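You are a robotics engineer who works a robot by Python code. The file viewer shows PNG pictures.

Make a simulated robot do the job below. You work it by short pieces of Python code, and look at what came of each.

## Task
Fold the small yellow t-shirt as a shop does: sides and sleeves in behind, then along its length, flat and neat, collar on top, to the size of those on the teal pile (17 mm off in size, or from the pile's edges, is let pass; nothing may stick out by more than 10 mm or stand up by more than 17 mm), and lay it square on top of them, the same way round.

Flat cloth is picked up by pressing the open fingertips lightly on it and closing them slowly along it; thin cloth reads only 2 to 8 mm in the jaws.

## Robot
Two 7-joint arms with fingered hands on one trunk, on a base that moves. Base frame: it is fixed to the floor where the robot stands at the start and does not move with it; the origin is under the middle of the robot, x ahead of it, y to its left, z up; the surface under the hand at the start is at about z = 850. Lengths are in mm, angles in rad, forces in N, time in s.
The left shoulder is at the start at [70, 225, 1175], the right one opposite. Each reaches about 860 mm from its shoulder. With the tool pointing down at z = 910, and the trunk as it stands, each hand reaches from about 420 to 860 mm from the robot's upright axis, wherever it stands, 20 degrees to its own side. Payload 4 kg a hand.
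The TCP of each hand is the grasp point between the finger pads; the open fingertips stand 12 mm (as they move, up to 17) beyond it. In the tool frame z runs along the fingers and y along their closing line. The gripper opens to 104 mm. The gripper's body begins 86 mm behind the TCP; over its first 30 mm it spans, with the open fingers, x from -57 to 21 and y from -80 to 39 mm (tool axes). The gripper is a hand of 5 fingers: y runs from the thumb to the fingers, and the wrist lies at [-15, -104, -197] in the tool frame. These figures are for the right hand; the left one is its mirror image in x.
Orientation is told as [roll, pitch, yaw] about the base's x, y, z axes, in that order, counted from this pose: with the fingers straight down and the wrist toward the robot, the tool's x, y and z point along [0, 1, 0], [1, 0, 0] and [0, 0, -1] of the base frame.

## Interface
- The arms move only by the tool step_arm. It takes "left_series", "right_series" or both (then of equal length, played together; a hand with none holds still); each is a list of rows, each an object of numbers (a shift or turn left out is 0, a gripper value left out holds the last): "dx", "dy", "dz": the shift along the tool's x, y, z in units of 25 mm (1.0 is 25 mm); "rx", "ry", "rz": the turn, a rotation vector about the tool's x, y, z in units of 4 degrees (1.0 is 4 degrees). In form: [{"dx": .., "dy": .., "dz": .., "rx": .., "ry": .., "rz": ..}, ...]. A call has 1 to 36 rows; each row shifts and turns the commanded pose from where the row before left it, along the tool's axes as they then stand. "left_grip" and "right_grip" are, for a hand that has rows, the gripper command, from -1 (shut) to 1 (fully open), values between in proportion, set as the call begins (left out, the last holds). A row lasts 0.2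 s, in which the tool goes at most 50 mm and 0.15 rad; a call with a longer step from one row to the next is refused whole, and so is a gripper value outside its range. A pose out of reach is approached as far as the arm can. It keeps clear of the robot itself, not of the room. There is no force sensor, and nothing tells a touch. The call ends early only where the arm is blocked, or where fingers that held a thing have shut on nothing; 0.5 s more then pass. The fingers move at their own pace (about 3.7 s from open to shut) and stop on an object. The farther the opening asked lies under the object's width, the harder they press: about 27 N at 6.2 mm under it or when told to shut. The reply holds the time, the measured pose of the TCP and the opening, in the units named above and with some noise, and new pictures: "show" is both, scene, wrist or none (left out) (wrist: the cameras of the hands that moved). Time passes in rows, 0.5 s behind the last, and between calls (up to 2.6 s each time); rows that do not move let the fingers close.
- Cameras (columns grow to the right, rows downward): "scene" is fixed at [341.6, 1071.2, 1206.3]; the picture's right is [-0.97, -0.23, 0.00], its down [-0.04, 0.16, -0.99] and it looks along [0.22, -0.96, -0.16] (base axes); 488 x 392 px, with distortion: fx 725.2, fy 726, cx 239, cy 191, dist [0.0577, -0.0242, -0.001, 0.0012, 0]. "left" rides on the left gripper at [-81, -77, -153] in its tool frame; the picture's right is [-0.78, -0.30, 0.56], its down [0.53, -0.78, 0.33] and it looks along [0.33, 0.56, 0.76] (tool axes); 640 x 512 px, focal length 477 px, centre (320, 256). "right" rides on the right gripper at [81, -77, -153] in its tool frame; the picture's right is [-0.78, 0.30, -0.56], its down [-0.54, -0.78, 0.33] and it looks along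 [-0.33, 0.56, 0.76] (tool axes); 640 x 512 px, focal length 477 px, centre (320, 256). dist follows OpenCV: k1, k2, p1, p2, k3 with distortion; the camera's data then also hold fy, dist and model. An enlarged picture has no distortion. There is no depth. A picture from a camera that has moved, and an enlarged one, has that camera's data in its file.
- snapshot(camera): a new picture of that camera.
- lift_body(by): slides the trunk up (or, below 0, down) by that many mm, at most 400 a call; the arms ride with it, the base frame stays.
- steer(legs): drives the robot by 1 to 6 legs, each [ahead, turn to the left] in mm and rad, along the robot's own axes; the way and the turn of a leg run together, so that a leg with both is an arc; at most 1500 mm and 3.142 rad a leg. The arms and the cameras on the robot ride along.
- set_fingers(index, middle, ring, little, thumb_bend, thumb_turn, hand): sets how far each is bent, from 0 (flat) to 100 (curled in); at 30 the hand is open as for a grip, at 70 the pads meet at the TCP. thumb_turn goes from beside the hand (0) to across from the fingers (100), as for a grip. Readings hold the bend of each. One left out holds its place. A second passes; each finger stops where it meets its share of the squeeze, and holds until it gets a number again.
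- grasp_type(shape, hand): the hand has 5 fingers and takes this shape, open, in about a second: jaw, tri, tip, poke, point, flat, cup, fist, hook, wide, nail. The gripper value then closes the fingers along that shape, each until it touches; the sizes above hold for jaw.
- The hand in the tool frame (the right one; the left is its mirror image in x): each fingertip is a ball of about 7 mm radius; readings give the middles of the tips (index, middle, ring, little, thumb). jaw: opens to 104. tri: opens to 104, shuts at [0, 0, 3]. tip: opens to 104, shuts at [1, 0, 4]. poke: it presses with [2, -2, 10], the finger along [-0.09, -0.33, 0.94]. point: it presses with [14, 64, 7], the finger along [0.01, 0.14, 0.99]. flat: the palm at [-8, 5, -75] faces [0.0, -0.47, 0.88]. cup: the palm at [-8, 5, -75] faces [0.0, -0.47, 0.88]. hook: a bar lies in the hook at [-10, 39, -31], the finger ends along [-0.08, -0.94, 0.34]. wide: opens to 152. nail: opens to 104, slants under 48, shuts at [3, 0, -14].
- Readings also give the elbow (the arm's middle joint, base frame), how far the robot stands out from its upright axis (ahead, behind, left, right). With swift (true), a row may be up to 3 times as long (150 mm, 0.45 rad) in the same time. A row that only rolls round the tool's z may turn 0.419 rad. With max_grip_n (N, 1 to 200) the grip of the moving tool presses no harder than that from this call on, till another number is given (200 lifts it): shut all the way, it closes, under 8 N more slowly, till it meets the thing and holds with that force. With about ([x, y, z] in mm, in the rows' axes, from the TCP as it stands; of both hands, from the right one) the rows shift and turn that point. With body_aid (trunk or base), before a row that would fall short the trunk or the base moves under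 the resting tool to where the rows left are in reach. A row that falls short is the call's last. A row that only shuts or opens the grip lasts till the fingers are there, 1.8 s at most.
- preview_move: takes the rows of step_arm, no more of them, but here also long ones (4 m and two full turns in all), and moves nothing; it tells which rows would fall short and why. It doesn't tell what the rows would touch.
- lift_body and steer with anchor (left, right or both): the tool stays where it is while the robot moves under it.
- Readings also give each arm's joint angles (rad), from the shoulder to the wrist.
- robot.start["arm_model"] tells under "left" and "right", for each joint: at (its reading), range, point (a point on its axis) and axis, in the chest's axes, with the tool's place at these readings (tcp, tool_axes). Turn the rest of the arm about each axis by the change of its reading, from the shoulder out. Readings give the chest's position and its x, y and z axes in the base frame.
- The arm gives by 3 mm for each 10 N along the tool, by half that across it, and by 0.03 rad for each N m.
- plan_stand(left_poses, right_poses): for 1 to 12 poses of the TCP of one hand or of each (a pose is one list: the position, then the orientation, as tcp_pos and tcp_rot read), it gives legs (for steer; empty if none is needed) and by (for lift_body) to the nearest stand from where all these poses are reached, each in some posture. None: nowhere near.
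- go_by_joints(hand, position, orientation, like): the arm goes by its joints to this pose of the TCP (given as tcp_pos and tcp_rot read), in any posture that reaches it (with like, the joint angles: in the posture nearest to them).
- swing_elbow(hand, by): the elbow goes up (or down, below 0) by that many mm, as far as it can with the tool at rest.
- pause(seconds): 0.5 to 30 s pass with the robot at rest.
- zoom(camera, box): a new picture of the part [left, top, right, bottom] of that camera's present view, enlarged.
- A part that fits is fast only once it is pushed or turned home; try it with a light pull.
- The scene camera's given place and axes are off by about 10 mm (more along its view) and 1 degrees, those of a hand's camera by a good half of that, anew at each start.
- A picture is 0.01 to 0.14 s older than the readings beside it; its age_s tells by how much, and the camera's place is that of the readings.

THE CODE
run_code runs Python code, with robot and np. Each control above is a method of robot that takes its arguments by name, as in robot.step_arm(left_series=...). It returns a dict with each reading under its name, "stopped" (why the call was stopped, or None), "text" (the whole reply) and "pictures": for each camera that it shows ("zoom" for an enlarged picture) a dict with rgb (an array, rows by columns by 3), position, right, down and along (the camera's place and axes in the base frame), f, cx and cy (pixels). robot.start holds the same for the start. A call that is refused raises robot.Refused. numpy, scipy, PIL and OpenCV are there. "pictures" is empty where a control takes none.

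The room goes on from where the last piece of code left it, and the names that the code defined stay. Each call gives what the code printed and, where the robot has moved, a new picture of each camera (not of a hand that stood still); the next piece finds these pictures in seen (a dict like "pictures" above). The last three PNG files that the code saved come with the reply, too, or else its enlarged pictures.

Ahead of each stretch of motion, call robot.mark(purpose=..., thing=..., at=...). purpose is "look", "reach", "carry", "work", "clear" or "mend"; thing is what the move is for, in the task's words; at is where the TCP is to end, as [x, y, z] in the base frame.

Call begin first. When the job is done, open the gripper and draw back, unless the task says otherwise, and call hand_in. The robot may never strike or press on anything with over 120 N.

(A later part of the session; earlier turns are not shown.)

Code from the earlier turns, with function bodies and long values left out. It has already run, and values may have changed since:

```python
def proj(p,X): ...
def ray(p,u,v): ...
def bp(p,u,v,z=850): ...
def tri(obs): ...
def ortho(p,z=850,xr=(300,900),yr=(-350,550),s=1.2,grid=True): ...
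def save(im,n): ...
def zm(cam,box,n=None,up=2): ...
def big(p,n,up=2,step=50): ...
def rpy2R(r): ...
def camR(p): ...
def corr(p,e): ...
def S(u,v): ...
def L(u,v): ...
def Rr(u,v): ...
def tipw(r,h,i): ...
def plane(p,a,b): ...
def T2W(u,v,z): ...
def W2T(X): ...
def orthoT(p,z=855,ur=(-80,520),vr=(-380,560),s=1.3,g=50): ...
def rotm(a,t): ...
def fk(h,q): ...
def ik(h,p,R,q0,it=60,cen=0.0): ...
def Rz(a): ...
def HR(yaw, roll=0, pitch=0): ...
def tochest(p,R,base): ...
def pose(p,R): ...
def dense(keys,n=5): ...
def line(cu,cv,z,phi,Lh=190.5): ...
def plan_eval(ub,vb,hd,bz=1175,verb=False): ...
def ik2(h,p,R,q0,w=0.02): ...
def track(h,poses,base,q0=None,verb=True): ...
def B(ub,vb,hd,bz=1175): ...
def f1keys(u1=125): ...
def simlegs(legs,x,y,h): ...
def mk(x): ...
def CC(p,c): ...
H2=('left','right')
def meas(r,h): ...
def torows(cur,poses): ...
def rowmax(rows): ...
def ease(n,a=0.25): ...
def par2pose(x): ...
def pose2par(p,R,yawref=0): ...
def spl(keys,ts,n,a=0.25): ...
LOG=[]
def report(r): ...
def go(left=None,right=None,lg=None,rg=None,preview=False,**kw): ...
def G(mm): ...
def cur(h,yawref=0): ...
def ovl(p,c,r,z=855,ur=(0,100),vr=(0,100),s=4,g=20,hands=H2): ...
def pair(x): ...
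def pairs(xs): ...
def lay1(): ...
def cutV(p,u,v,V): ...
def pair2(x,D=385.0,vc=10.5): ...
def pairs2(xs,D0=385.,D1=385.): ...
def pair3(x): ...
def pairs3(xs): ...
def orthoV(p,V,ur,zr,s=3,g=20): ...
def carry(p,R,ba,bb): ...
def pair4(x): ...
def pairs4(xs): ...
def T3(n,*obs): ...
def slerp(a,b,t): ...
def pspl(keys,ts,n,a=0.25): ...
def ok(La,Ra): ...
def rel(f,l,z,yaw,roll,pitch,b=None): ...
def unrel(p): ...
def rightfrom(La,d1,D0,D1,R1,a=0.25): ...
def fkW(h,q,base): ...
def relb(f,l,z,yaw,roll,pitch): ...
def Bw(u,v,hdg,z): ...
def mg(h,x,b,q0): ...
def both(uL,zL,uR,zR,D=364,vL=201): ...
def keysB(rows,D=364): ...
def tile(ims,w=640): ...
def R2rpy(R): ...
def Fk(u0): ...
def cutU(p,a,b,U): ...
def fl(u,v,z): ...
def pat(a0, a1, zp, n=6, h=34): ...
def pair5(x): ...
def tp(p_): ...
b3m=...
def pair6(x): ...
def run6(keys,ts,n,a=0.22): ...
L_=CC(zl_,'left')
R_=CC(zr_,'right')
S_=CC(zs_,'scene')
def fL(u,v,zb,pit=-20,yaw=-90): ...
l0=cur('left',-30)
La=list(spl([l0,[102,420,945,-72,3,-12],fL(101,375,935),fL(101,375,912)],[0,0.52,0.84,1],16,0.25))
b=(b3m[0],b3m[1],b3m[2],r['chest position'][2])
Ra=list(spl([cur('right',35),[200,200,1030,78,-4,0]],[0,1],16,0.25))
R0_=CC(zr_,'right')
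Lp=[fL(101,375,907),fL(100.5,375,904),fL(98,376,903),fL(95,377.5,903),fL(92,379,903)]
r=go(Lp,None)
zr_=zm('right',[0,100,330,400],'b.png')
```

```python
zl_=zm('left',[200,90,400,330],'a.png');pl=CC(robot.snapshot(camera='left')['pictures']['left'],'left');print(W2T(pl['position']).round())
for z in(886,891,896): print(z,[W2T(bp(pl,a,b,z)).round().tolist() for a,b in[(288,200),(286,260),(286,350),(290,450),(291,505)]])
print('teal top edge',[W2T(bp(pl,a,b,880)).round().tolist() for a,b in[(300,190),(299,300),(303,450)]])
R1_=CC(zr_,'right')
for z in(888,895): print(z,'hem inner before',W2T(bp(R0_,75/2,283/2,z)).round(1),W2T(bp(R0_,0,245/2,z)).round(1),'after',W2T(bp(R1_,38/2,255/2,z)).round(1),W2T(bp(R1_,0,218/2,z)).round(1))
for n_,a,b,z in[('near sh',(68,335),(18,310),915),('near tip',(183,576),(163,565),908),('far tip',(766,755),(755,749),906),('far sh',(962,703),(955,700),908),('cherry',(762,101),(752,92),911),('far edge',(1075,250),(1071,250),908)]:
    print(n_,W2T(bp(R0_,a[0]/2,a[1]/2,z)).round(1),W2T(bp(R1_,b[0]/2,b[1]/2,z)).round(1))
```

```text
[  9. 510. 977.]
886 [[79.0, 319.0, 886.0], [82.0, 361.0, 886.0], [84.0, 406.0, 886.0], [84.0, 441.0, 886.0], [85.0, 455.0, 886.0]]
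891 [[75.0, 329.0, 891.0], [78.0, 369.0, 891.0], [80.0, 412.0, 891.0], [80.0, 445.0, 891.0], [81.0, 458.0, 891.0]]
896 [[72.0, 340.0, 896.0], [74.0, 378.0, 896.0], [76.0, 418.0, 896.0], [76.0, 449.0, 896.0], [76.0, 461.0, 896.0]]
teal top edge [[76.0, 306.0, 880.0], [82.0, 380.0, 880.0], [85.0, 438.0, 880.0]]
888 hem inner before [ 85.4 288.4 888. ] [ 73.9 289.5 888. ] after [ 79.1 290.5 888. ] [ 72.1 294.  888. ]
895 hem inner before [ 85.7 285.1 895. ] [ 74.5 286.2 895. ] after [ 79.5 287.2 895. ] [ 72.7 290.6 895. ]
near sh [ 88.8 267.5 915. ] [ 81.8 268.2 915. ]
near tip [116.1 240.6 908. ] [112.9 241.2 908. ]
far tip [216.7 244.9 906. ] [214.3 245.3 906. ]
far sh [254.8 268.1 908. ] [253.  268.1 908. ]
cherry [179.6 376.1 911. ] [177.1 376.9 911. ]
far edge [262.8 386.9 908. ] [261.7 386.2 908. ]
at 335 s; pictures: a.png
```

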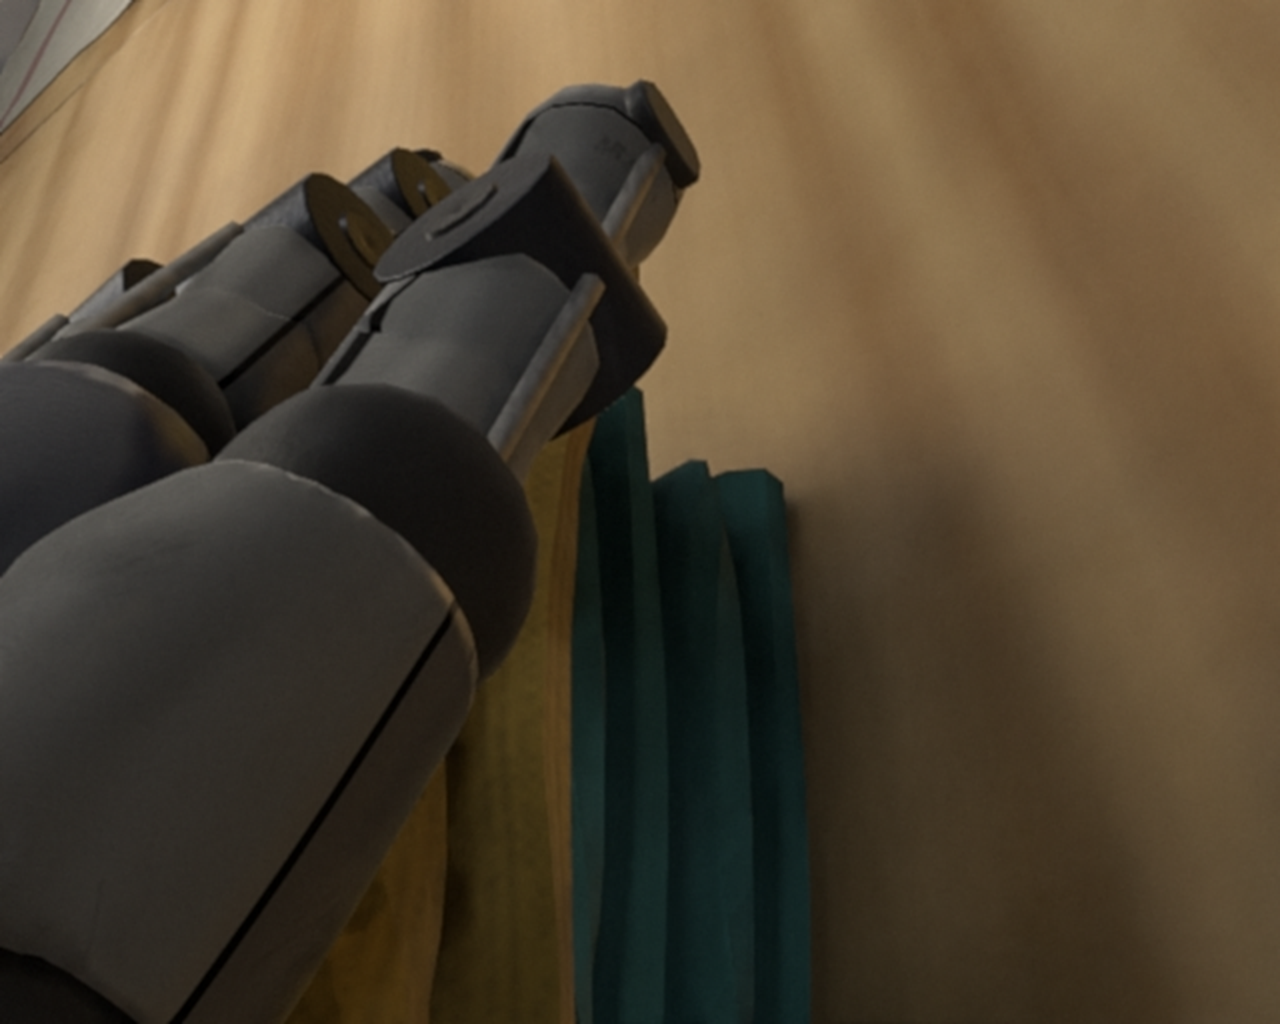

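```python
T3('near tip',(R_,260,963),(R0_,183,576));T3('far tip',(R_,601,762),(R0_,766,755),(S_,445,471));T3('far tip2',(R_,601,762),(R0_,766,755))
T3('far sh',(R_,684,655),(R0_,962,703));T3('cherry',(R_,314,360),(R0_,762,101));T3('collar base far',(R_,636,703),(R0_,855,712))
T3('neck joint near',(R_,284,833),(R0_,330,479))
print('teal far tip',[W2T(bp(R0_,675/2,738/2,z)).round().tolist() for z in(853,865,877)])
pf=CC(robot.snapshot(camera='right')['pictures']['right'],'right')
T3('far fold corner',(L_,381,635),(pf,326*2,91*2))
print('hem corner now',[W2T(bp(pl,299.5,153,z)).round().tolist() for z in(884,888,892)])
print(proj(pf,T2W(165,481,906)),proj(pf,T2W(165,477,881)))
for a,b in[(325,90),(281,60),(236,30)]: print([W2T(bp(pf,a,b,z)).round().tolist() for z in(908,914,920)])
```

```text
near tip [117.1 245.1 894.7] [[-0.5, 0.4], [0.9, 0.1]]
far tip [218.1 248.7 903.5] [[4.7, 3.8], [2.6, -6.8], [2.0, 3.7]]
far tip2 [222.5 249.6 892.2] [[0.3, -0.1], [-0.5, 0.0]]
far sh [256.1 269.6 904.2] [[1.0, -0.5], [-1.7, -0.0]]
cherry [179.8 377.3 909.7] [[0.2, -0.1], [-0.2, -0.0]]
collar base far [236.4 261.9 898.9] [[-0.4, 0.2], [0.6, 0.0]]
neck joint near [132.9 270.5 893.3] [[-2.0, 1.4], [3.4, 0.4]]
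teal far tip [[219.0, 260.0, 853.0], [214.0, 256.0, 865.0], [210.0, 252.0, 877.0]]
far fold corner [255.6 469.2 914.4] [[0.2, 0.0], [0.0, -0.0]]
hem corner now [[71.0, 278.0, 884.0], [68.0, 288.0, 888.0], [66.0, 298.0, 892.0]]
[[233.71257843  23.89132625]] [[218.48173368  46.36166672]]
[[258.0, 477.0, 908.0], [255.0, 470.0, 914.0], [251.0, 463.0, 920.0]]
[[211.0, 476.0, 908.0], [208.0, 469.0, 914.0], [206.0, 461.0, 920.0]]
[[168.0, 474.0, 908.0], [166.0, 467.0, 914.0], [165.0, 460.0, 920.0]]
at 335 s; pictures: none, as the robot has not moved
```

```python
def fR(u,v,zb,pit=-20,yaw=90): return np.array([u,v,zb-48,yaw,0,pit],float)
robot.mark(purpose='work',thing='yellow t-shirt: stroke the top half toward the fold to bring the length to size',at=T2W(110,535,857).tolist())
r=robot.grasp_type(shape='flat',hand='right')
La=list(spl([cur('left',-90),fL(93,383,928),fL(102,450,945),fL(108,515,935),fL(108,520,915)],[0,0.2,0.52,0.82,1],16,0.2))
Ra=list(spl([cur('right',80),[210,290,935,87,-1,-14],fR(214,338,935),fR(214,342,915)],[0,0.55,0.82,1],16,0.2))
if ok(La+[fL(108,534,904)],Ra+[fR(214,356,904)]):
    r=go(La,Ra)
    for h in H2: print([W2T(tipw(r,h,i)).round(1).tolist() for i in range(5)],r[h+'_bend'])
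```

```text
left 17 [21.3  0. ]
right 17 [22.563  0.046]
t 339.3 stopped None
left meas [107.1 520.9 866.8 -89.9  -0.  -19.8] meas-cmd [-0.9  0.9 -0.2  0.1 -0.   0.2] open 0.0 q [0.82, 0.93, -1.09, 1.41, 2.19, -1.34, -1.68]
right meas [214.  341.8 865.   89.9   0.2 -19.6] meas-cmd [-0.  -0.2 -2.  -0.1  0.2  0.4] open 0.0 q [1.14, 0.62, -1.64, 1.65, 1.67, -0.34, -0.56]
[[95.0, 438.9, 922.8], [118.4, 427.7, 920.0], [140.4, 438.1, 922.7], [162.0, 463.7, 925.6], [67.1, 483.9, 929.7]] [0.0, 0.0, 0.0, 1.0, 70.0, 0.0]
[[202.7, 422.2, 916.3], [224.5, 435.0, 918.6], [247.2, 424.9, 920.2], [269.4, 400.7, 924.5], [172.9, 379.9, 928.6]] [1.0, 0.0, 0.0, 0.0, 32.0, 0.0]
at 339 s; pictures: scene, right, left
```

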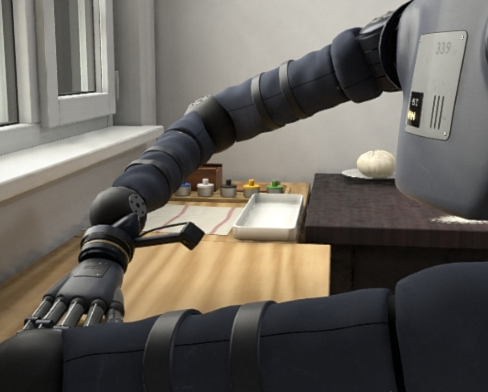

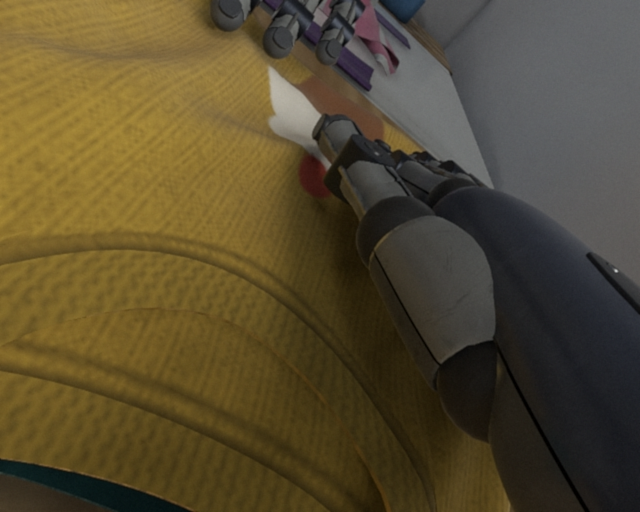

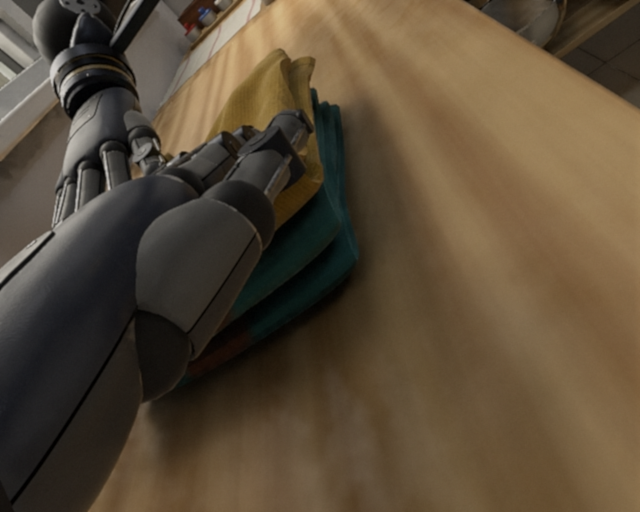

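```python
Pb={k:v for k,v in seen.items()}
dv_=[0,0,2,5.5,9,12,13];zl=[908,904,903,903,903,903,903]
La=[fL(108,520+d,z) for d,z in zip(dv_,zl)];Ra=[fR(214,342+d,z+3.5) for d,z in zip(dv_,zl)]
if ok(La,Ra):
    r=go(La,Ra)
    for h in H2: print([W2T(tipw(r,h,i)).round(1).tolist() for i in range(5)],r[h+'_bend'])
    pl=robot.snapshot(camera='left')['pictures']['left'];pr=robot.snapshot(camera='right')['pictures']['right']
    a=[orthoT(CC(x,'right'),z=898,ur=(100,220),vr=(240,400),s=4,g=20) for x in(Pb['right'],pr)];save(np.hstack(a),'a.png')
    zl_=zm('left',[220,30,400,270],'b.png')
```

```text
left 7 [7. 0.]
right 7 [4. 0.]
t 341.1 stopped None
left meas [106.6 533.3 855.  -89.9  -0.  -19.8] meas-cmd [-1.4  0.3  0.   0.1 -0.   0.2] open 96.0 q [0.8, 0.92, -1.08, 1.35, 2.19, -1.36, -1.73]
right meas [213.5 354.2 857.   89.9   0.3 -20. ] meas-cmd [-0.5 -0.8 -1.5 -0.1  0.3  0. ] open 0.0 q [1.12, 0.58, -1.64, 1.61, 1.67, -0.34, -0.57]
[[94.4, 451.5, 911.8], [117.7, 440.7, 909.7], [139.9, 450.5, 910.9], [161.5, 476.2, 913.8], [66.6, 496.3, 917.9]] [1.0, 0.0, 0.0, 1.0, 70.0, 0.0]
[[202.9, 435.5, 908.7], [224.9, 447.2, 912.3], [246.9, 436.9, 912.7], [269.1, 412.7, 916.8], [172.6, 391.8, 921.0]] [1.0, 0.0, 0.0, 0.0, 32.0, 0.0]
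at 341 s; pictures: scene, right, left, a.png, b.png
```

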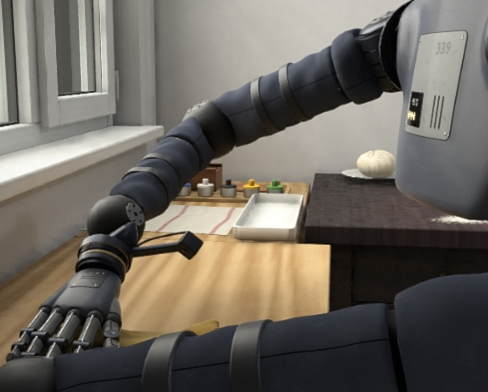

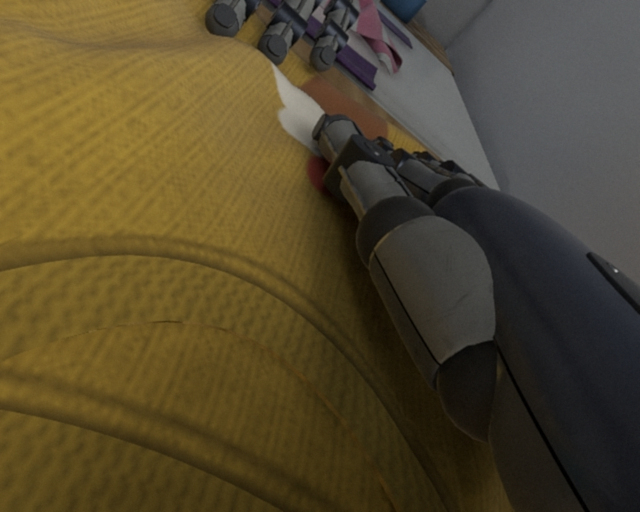

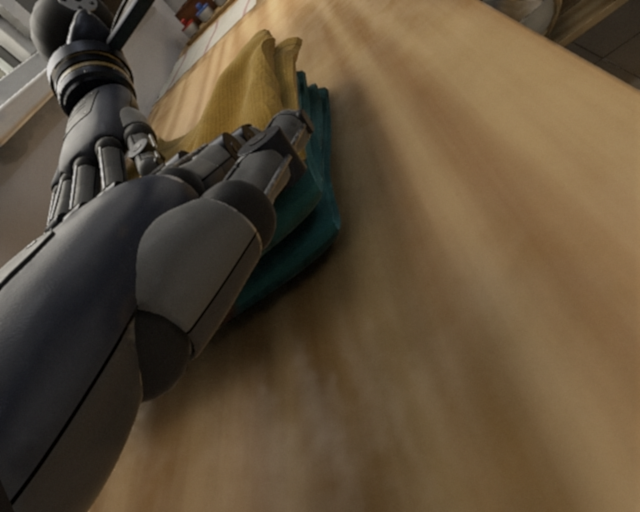

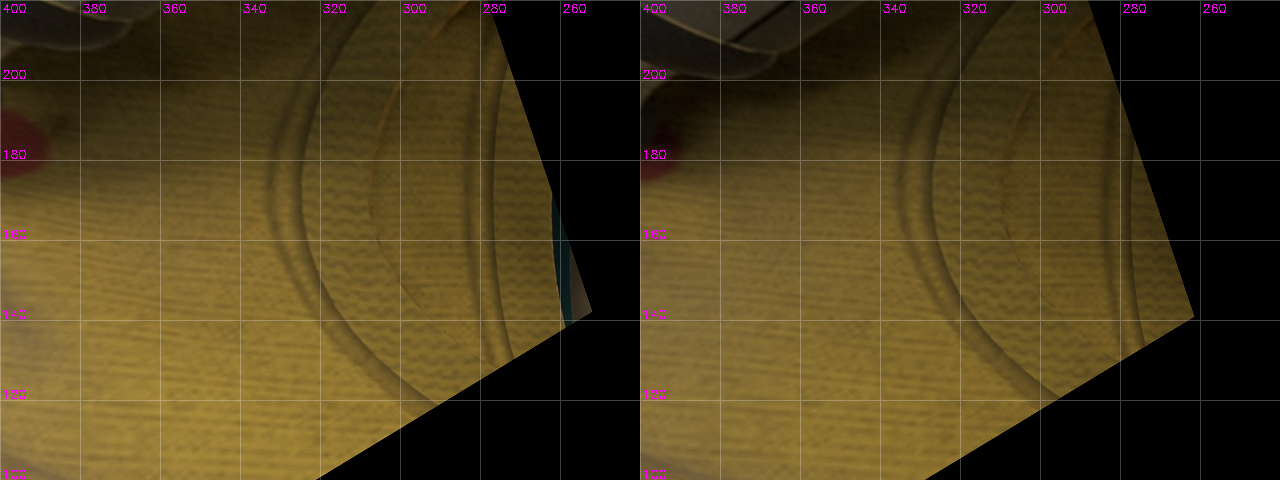

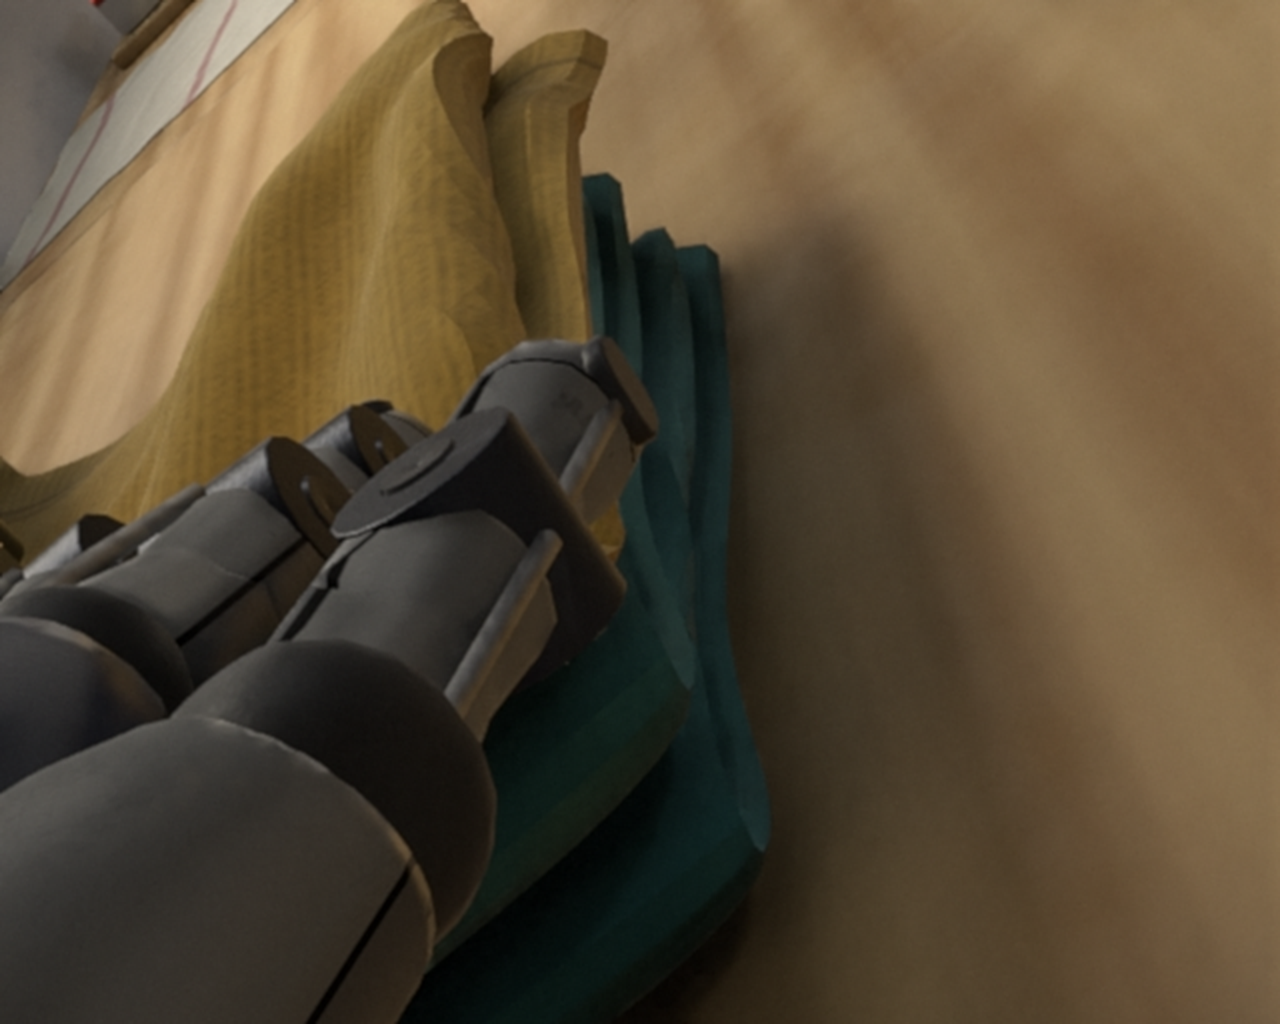

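```python
Pc={'left':pl,'right':pr}
dv_=[13,13,15,18,20];zl=[901,900,900,900,900]
La=[fL(108,520+d,z) for d,z in zip(dv_,zl)];Ra=[fR(214,342+d,z+2.5) for d,z in zip(dv_,zl)]
if ok(La,Ra):
    r=go(La,Ra)
    for h in H2: print([W2T(tipw(r,h,i)).round(1).tolist() for i in range(5)],r[h+'_bend'])
    pl=robot.snapshot(camera='left')['pictures']['left'];pr=robot.snapshot(camera='right')['pictures']['right']
    a=[orthoT(CC(x,'right'),z=896,ur=(100,220),vr=(250,370),s=4,g=10) for x in(Pb['right'],Pc['right'],pr)];save(np.hstack(a),'a.png')
    zl_=zm('left',[200,10,400,290],'b.png')
```

```text
left 5 [3. 0.]
right 5 [3. 0.]
t 343.0 stopped None
left meas [106.9 540.1 852.7 -89.9   0.  -19.9] meas-cmd [-1.1  0.1  0.7  0.1  0.   0.1] open 96.0 q [0.8, 0.92, -1.08, 1.32, 2.19, -1.38, -1.75]
right meas [213.6 361.  853.5  89.8   0.3 -20.1] meas-cmd [-0.4 -1.  -1.  -0.2  0.3 -0.1] open 96.0 q [1.11, 0.56, -1.64, 1.59, 1.66, -0.33, -0.57]
[[94.7, 458.4, 909.6], [117.5, 446.3, 907.4], [140.2, 457.4, 908.7], [161.8, 483.0, 911.6], [66.9, 503.2, 915.6]] [0.0, 0.0, 0.0, 1.0, 70.0, 0.0]
[[202.0, 442.7, 909.1], [224.0, 453.9, 908.8], [245.9, 443.3, 909.7], [269.3, 419.2, 913.4], [172.7, 398.5, 917.6]] [1.0, 0.0, 0.0, 0.0, 32.0, 0.0]
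at 343 s; pictures: scene, right, left, a.png, b.png
```

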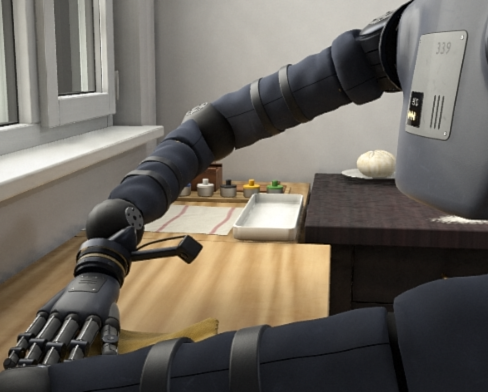

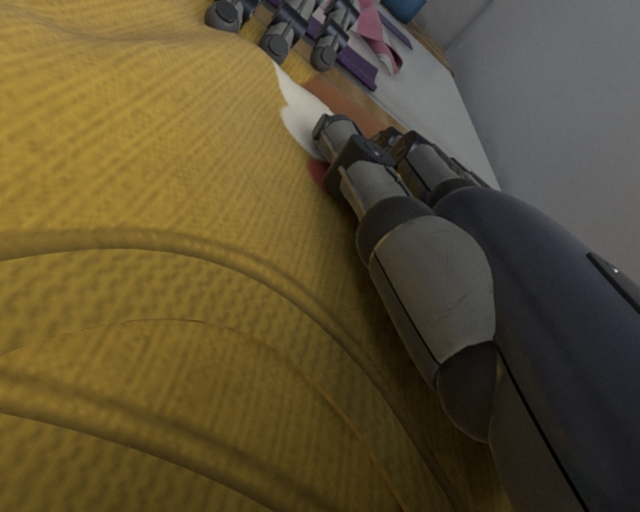

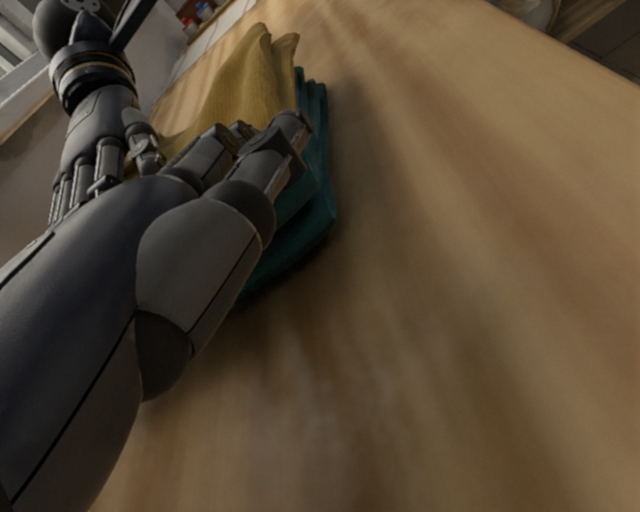

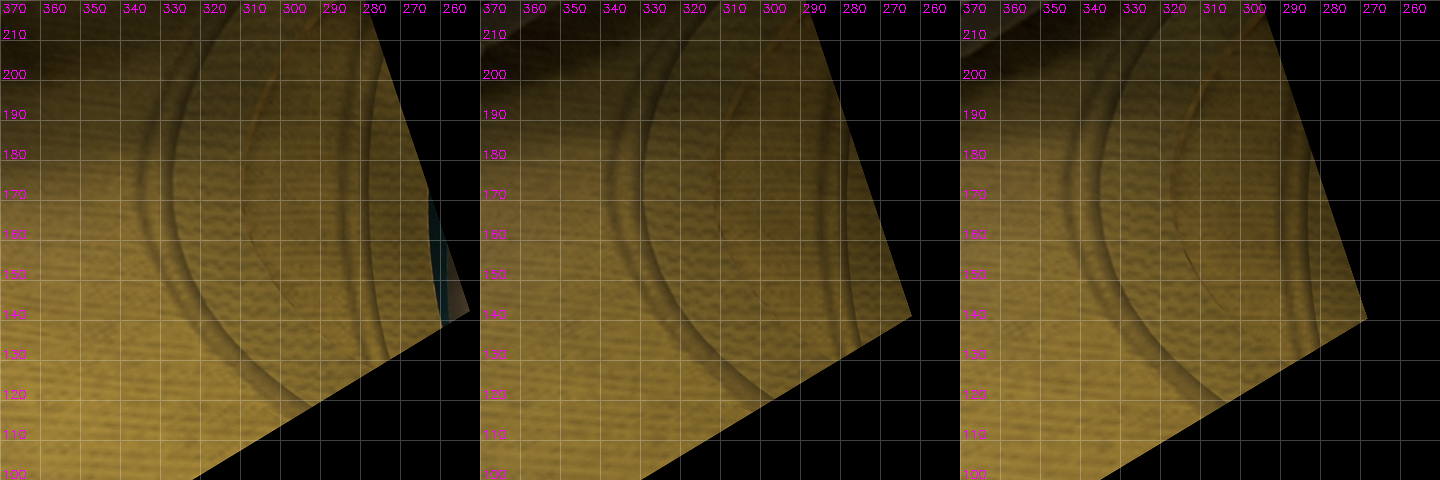

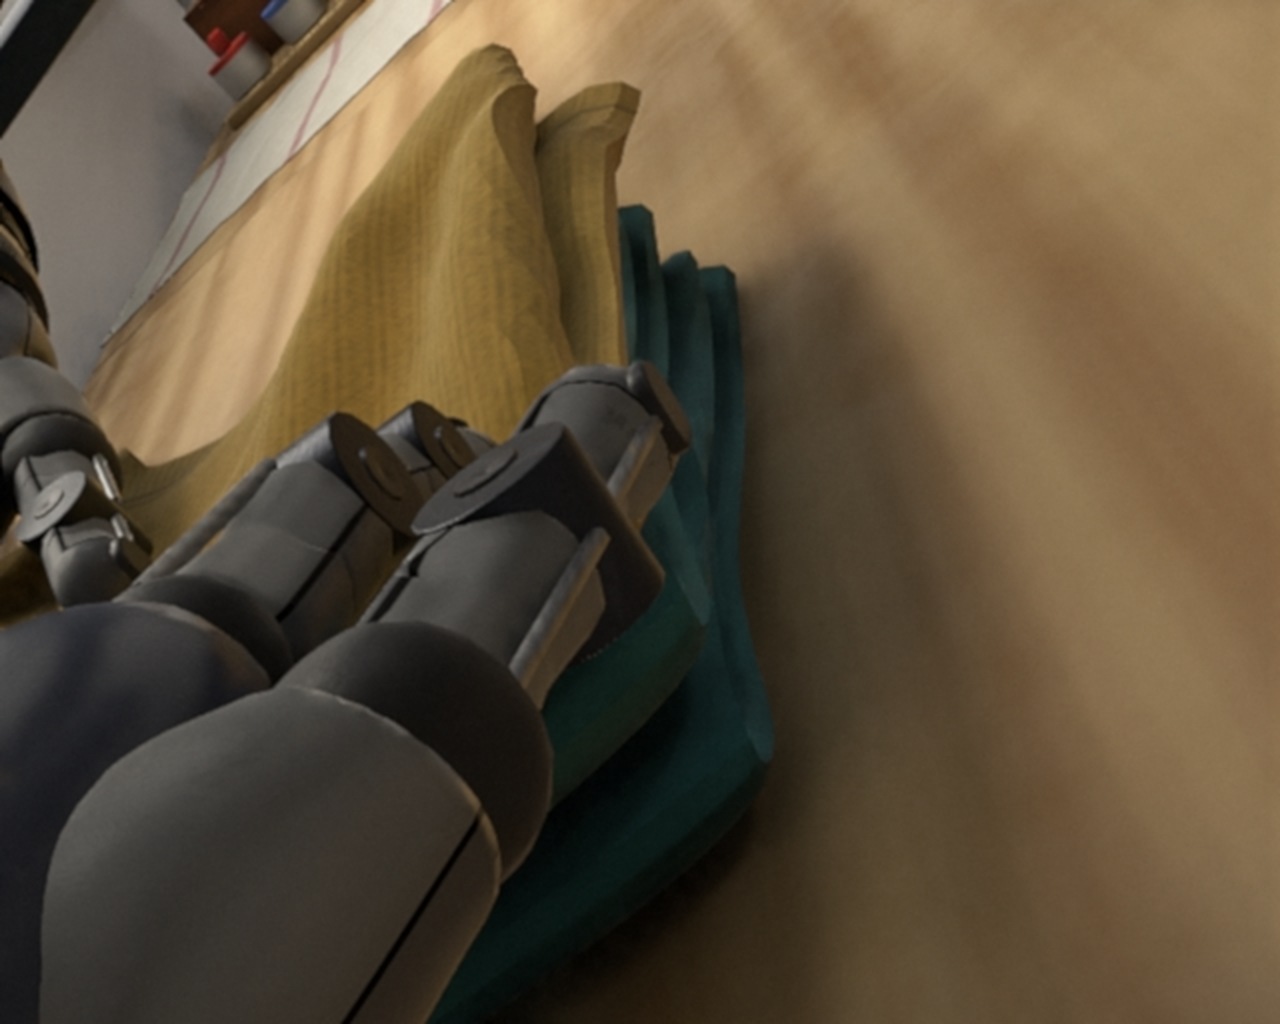

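```python
robot.mark(purpose='look',thing='yellow t-shirt: measure its size and height on the pile',at=T2W(120,560,1010).tolist())
La=list(spl([cur('left',-90),fL(108,541,930),[120,560,1010,-62,4,8]],[0,0.25,1],11,0.25));Ra=list(spl([cur('right',90),fR(214,361,932),[215,215,1020,80,-4,2]],[0,0.22,1],11,0.25))
if ok(La,Ra):
    r=go(La,Ra)
    zl_=zm('left',[230,0,640,330],'a.png');zr_=zm('right',[0,0,400,380],'b.png');zs_=zm('scene',[0,290,240,392],'c.png')
    L_=CC(zl_,'left');R_=CC(zr_,'right');S_=CC(zs_,'scene');print(W2T(L_['position']).round(),W2T(R_['position']).round())
```

```text
left 11 [22.362  0.156]
TOO LONG
at 343 s; pictures: none, as the robot has not moved
```

```python
La=list(spl([cur('left',-90),fL(108,541,930),[120,560,1010,-62,4,8]],[0,0.25,1],14,0.25));Ra=list(spl([cur('right',90),fR(214,361,932),[215,215,1020,80,-4,2]],[0,0.22,1],14,0.25))
if ok(La,Ra):
    r=go(La,Ra)
    zl_=zm('left',[230,0,640,330],'a.png');zr_=zm('right',[0,0,400,380],'b.png');zs_=zm('scene',[0,290,240,392],'c.png')
    L_=CC(zl_,'left');R_=CC(zr_,'right');S_=CC(zs_,'scene');print(W2T(L_['position']).round(),W2T(R_['position']).round())
```

```text
left 14 [18.441  0.13 ]
right 14 [31.943  0.079]
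t 346.4 stopped None
left meas [ 119.1  560.1 1010.2  -61.9    3.8    8.4] meas-cmd [-0.9  0.1  0.2  0.1 -0.2  0.4] open 0.0 q [1.2, 1.13, -1.13, 1.9, 1.71, -1.28, -0.68]
right meas [ 215.2  215.2 1019.2   80.1   -4.     2.3] meas-cmd [ 0.2  0.2 -0.8  0.1 -0.   0.3] open 96.0 q [1.64, 0.89, -1.68, 2.07, 1.47, -0.9, 0.08]
[   9.  568. 1173.] [ 116.  168. 1171.]
at 346 s; pictures: scene, right, left, a.png, b.png, c.png
```

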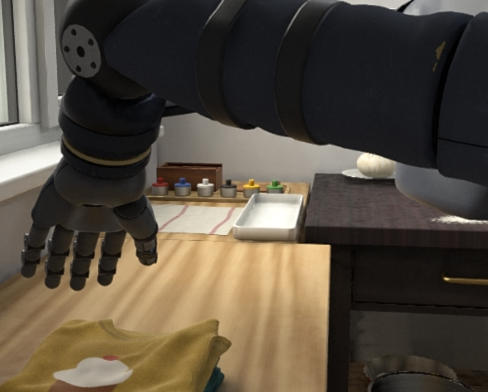

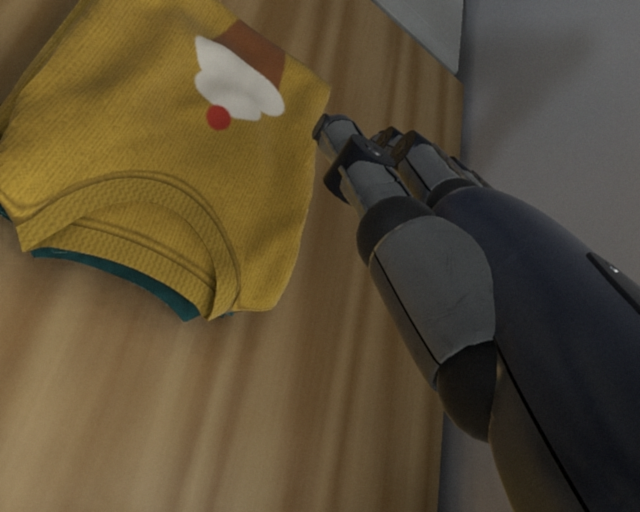

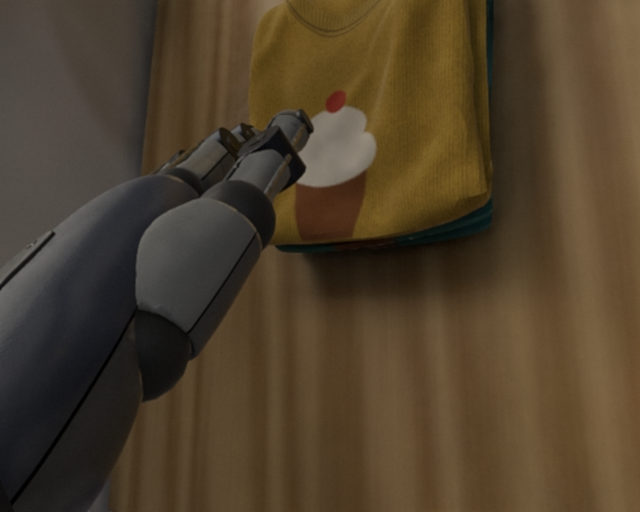

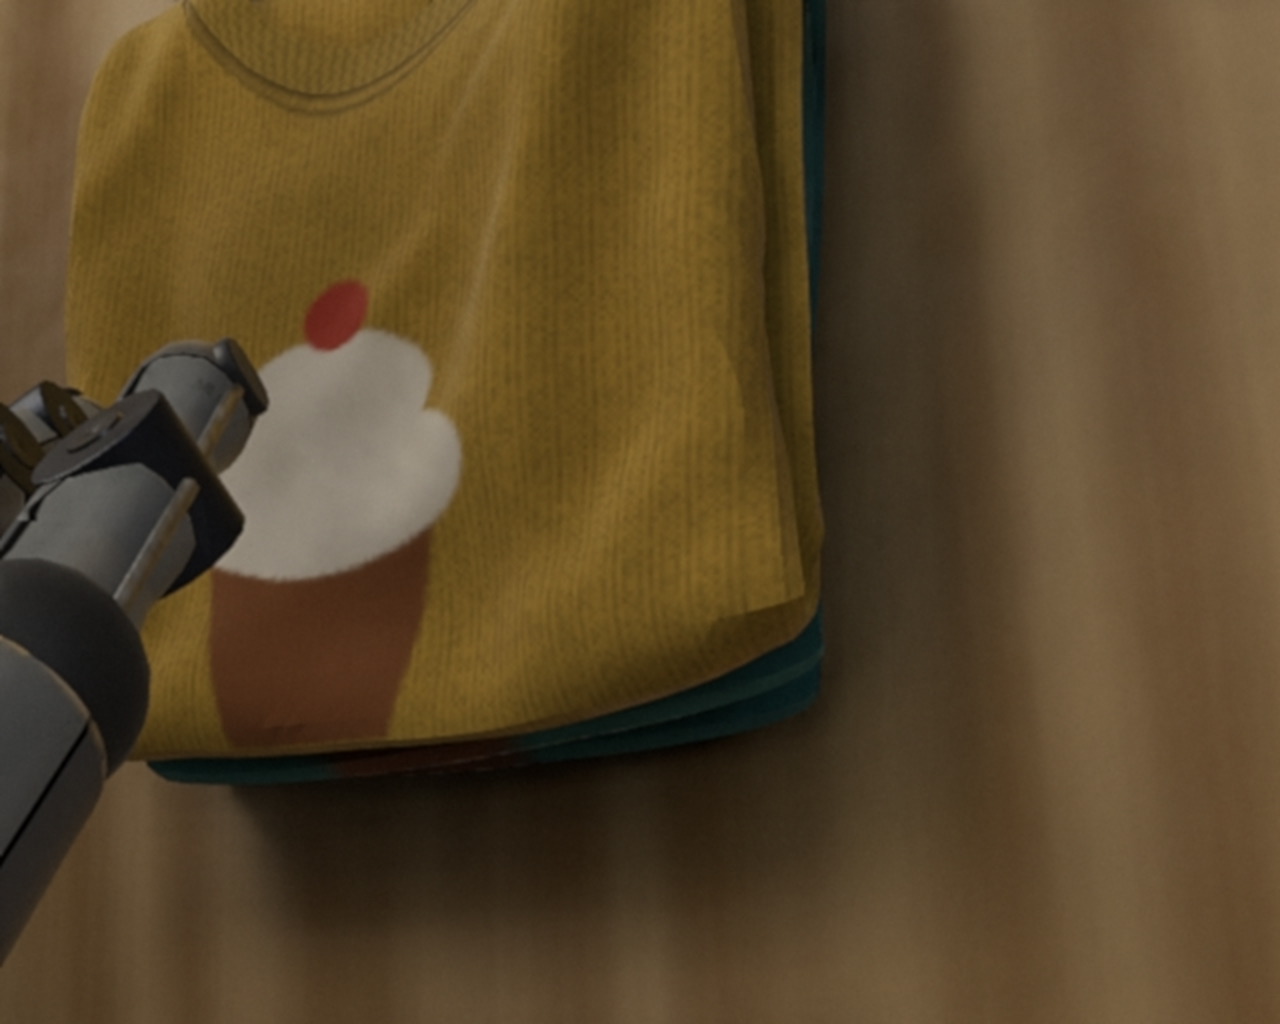

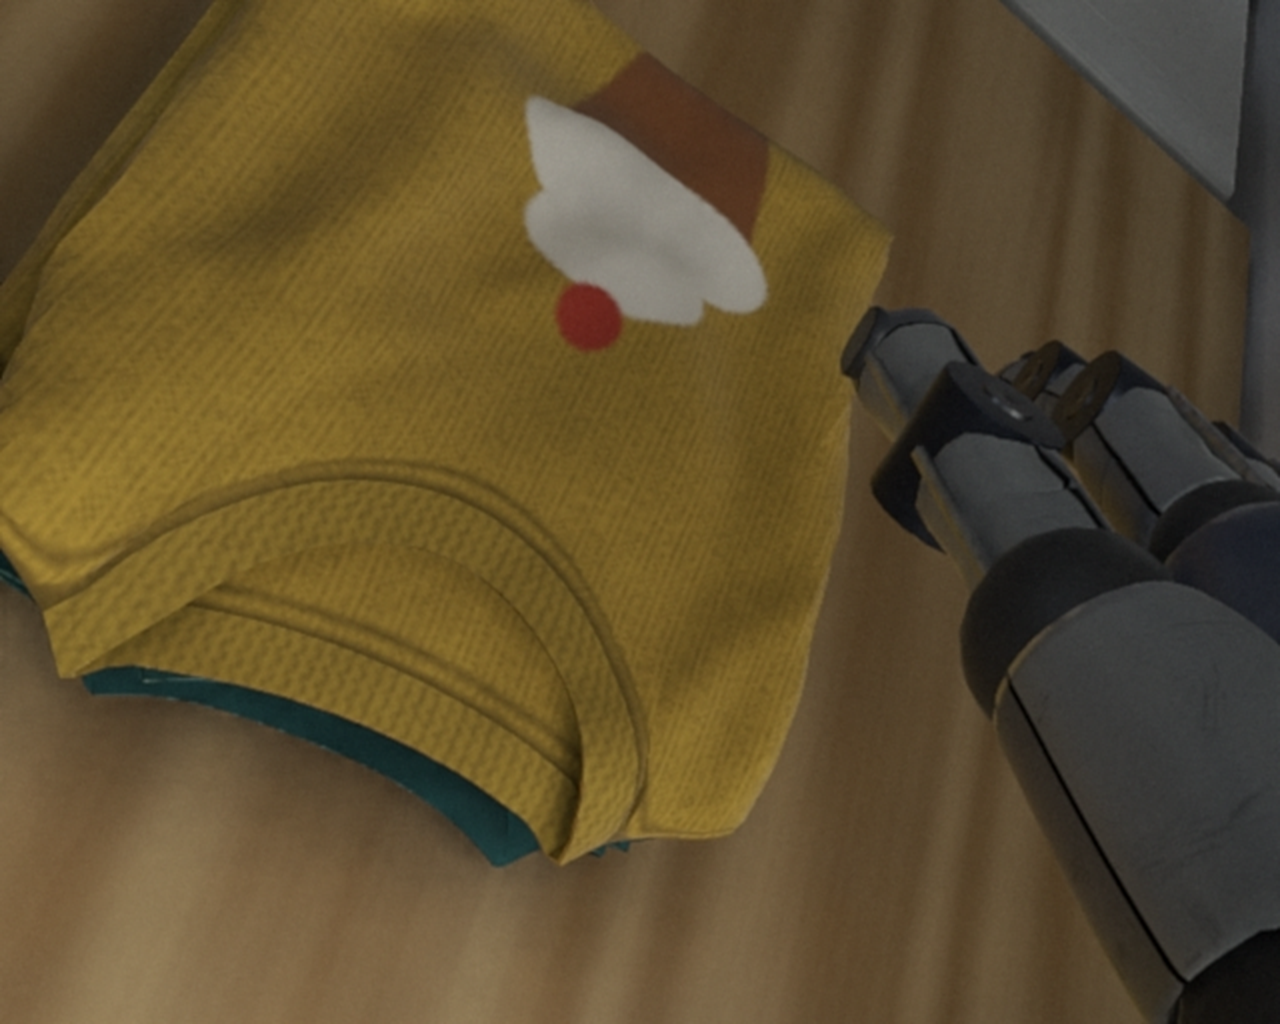

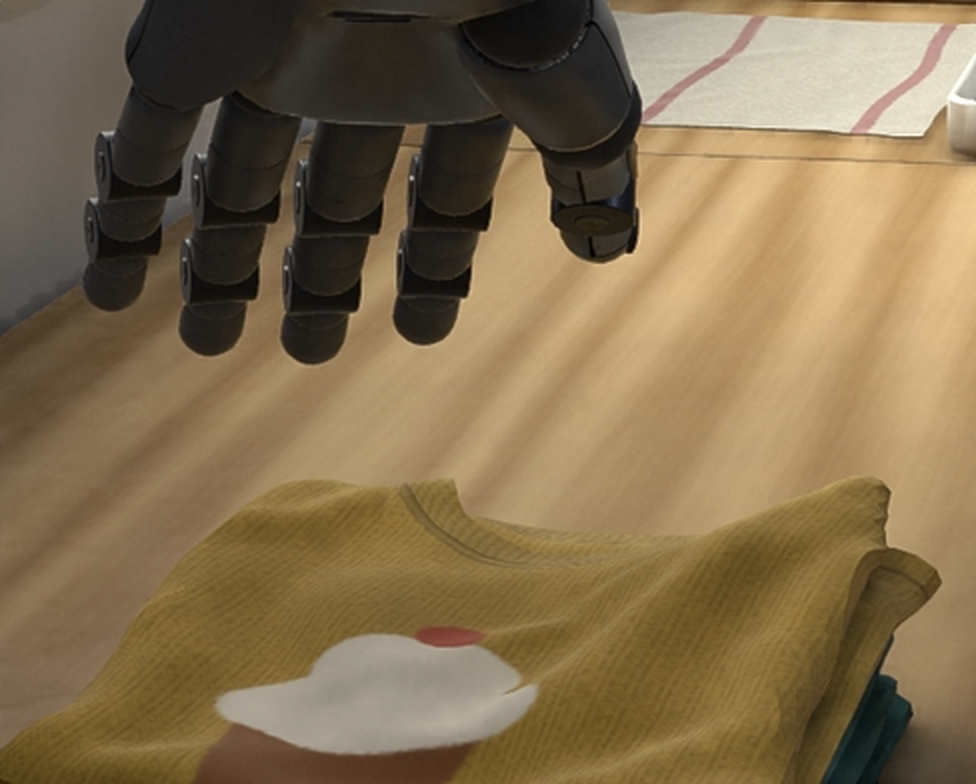

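```python
T3('cherry',(L_,336,315),(R_,589,317),(S_,451,637))
T3('cherry LR',(L_,336,315),(R_,589,317))
T3('cup near top',(L_,430,530),(R_,575,110),(S_,478,743))
T3('near notch',(L_,423,408),(R_,542,191))
T3('collar front',(L_,318,103),(R_,385,467))
T3('far collar tip',(R_,563,865),(S_,456,480));T3('far collar base',(R_,628,838),(S_,403,484));T3('far shoulder',(R_,735,830),(S_,295,480))
T3('far fold corner',(R_,892,237),(S_,0,748))
for z in(893,900,906):
    print(z,'tips',W2T(bp(R_,62/2,679/2,z)).round(),W2T(bp(R_,563/2,865/2,z)).round(),'nose',[W2T(bp(L_,a/2,b/2,z)).round()[:2].tolist() for a,b in[(135,759),(300,756),(450,740),(600,715),(720,678),(800,635)]])
    print('   near edges',[W2T(bp(L_,a/2,b/2,z)).round()[:2].tolist() for a,b in[(823,530),(808,300),(802,20),(765,250),(733,10)]],'far',[W2T(bp(L_,a/2,b/2,z)).round()[:2].tolist() for a,b in[(66,310),(80,130)]],[W2T(bp(R_,a/2,b/2,z)).round()[:2].tolist() for a,b in[(848,470),(805,680)]])
print('teal top nose',[W2T(bp(L_,a/2,b/2,880)).round()[:2].tolist() for a,b in[(170,783),(350,778),(600,735),(815,660)]])
print('near sh',cutV(S_,872/2,477/2,274),'hem corner',cutV(S_,941/2,581/2,288))
```

```text
cherry [176.5 382.3 910.6] [[-1.5, -3.6], [-0.3, -1.9], [-1.1, 3.2]]
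cherry LR [177.2 382.9 908.6] [[-0.4, 0.1], [-0.4, -0.1]]
cup near top [153.2 440.  909.9] [[-2.4, -5.2], [-2.0, -3.7], [-3.3, 4.7]]
near notch [155.5 411.7 906.4] [[-0.3, 0.0], [-0.3, -0.1]]
collar front [163.2 324.5 910.1] [[32.2, -15.9], [39.3, 2.6]]
far collar tip [215.6 250.2 903.8] [[-0.2, -0.0], [-0.1, -0.1]]
far collar base [228.  261.  905.8] [[0.1, 0.0], [0.0, -0.0]]
far shoulder [254.7 272.6 909. ] [[3.8, 0.3], [2.8, 1.4]]
far fold corner [252.9 466.3 916.2] [[1.7, 0.1], [2.0, 1.2]]
893 tips [112. 252. 893.] [220. 253. 893.] nose [[247.0, 477.0], [196.0, 483.0], [157.0, 485.0], [122.0, 485.0], [97.0, 481.0], [81.0, 475.0]]
   near edges [[75.0, 454.0], [75.0, 405.0], [72.0, 341.0], [82.0, 391.0], [86.0, 332.0]] far [[278.0, 341.0], [276.0, 283.0]] [[269.0, 398.0], [271.0, 327.0]]
900 tips [113. 250. 900.] [217. 251. 900.] nose [[241.0, 480.0], [192.0, 485.0], [153.0, 487.0], [119.0, 487.0], [94.0, 483.0], [79.0, 477.0]]
   near edges [[73.0, 457.0], [73.0, 409.0], [70.0, 347.0], [80.0, 396.0], [84.0, 338.0]] far [[271.0, 347.0], [269.0, 291.0]] [[265.0, 393.0], [267.0, 323.0]]
906 tips [113. 248. 906.] [215. 249. 906.] nose [[236.0, 482.0], [188.0, 487.0], [150.0, 489.0], [117.0, 488.0], [92.0, 485.0], [77.0, 479.0]]
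   near edges [[72.0, 460.0], [71.0, 413.0], [69.0, 352.0], [79.0, 399.0], [82.0, 343.0]] far [[265.0, 352.0], [263.0, 297.0]] [[262.0, 388.0], [264.0, 319.0]]
teal top nose [[245.0, 481.0], [191.0, 487.0], [127.0, 485.0], [81.0, 476.0]]
near sh [ 87. 274. 919.] hem corner [ 66. 288. 895.]
at 346 s; pictures: none, as the robot has not moved
```

```python
S0_=S_;L0_=L_
robot.mark(purpose='work',thing='yellow t-shirt: draw the top half square over the lower half',at=T2W(95,195,853).tolist())
Ra=list(spl([cur('right',80),[135,200,935,87,-1,-13],fR(109,195,930),fR(109,195,912)],[0,0.6,0.85,1],14,0.22))
Ra+=[fR(109,195,905),fR(108.5,195,901.5),fR(106,195,901),fR(102,195,901),fR(98,195,901),fR(95,195,901)]
La=list(spl([cur('left',-62),[115,520,1010,-68,3,2]],[0,1],14,0.3));La+=[La[-1]]*6
if ok(La,Ra):
    r=go(La,Ra);print([W2T(tipw(r,'right',i)).round(1).tolist() for i in range(5)])
    zl_=zm('left',[230,0,640,330],'a.png');zs_=zm('scene',[0,290,240,392],'c.png');L_=CC(zl_,'left');S_=CC(zs_,'scene')
```

```text
left 20 [4.109 0.015]
right 20 [24.197  0.06 ]
t 350.8 stopped None
left meas [ 113.9  520.1 1009.7  -67.9    3.     2.2] meas-cmd [-1.1  0.1 -0.3  0.1 -0.   0.2] open 0.0 q [1.15, 1.12, -1.1, 1.94, 1.79, -1.22, -0.75]
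right meas [ 95.1 194.4 852.4  89.6   0.  -19.6] meas-cmd [ 0.1 -0.6 -0.6 -0.4  0.   0.4] open 96.0 q [1.05, 1.1, -1.82, 2.16, 1.16, -0.16, -0.26]
[[84.2, 276.9, 908.3], [107.7, 287.9, 907.1], [129.0, 277.4, 907.1], [150.7, 252.9, 912.0], [54.1, 232.7, 915.9]]
at 351 s; pictures: scene, right, left, a.png, c.png
```

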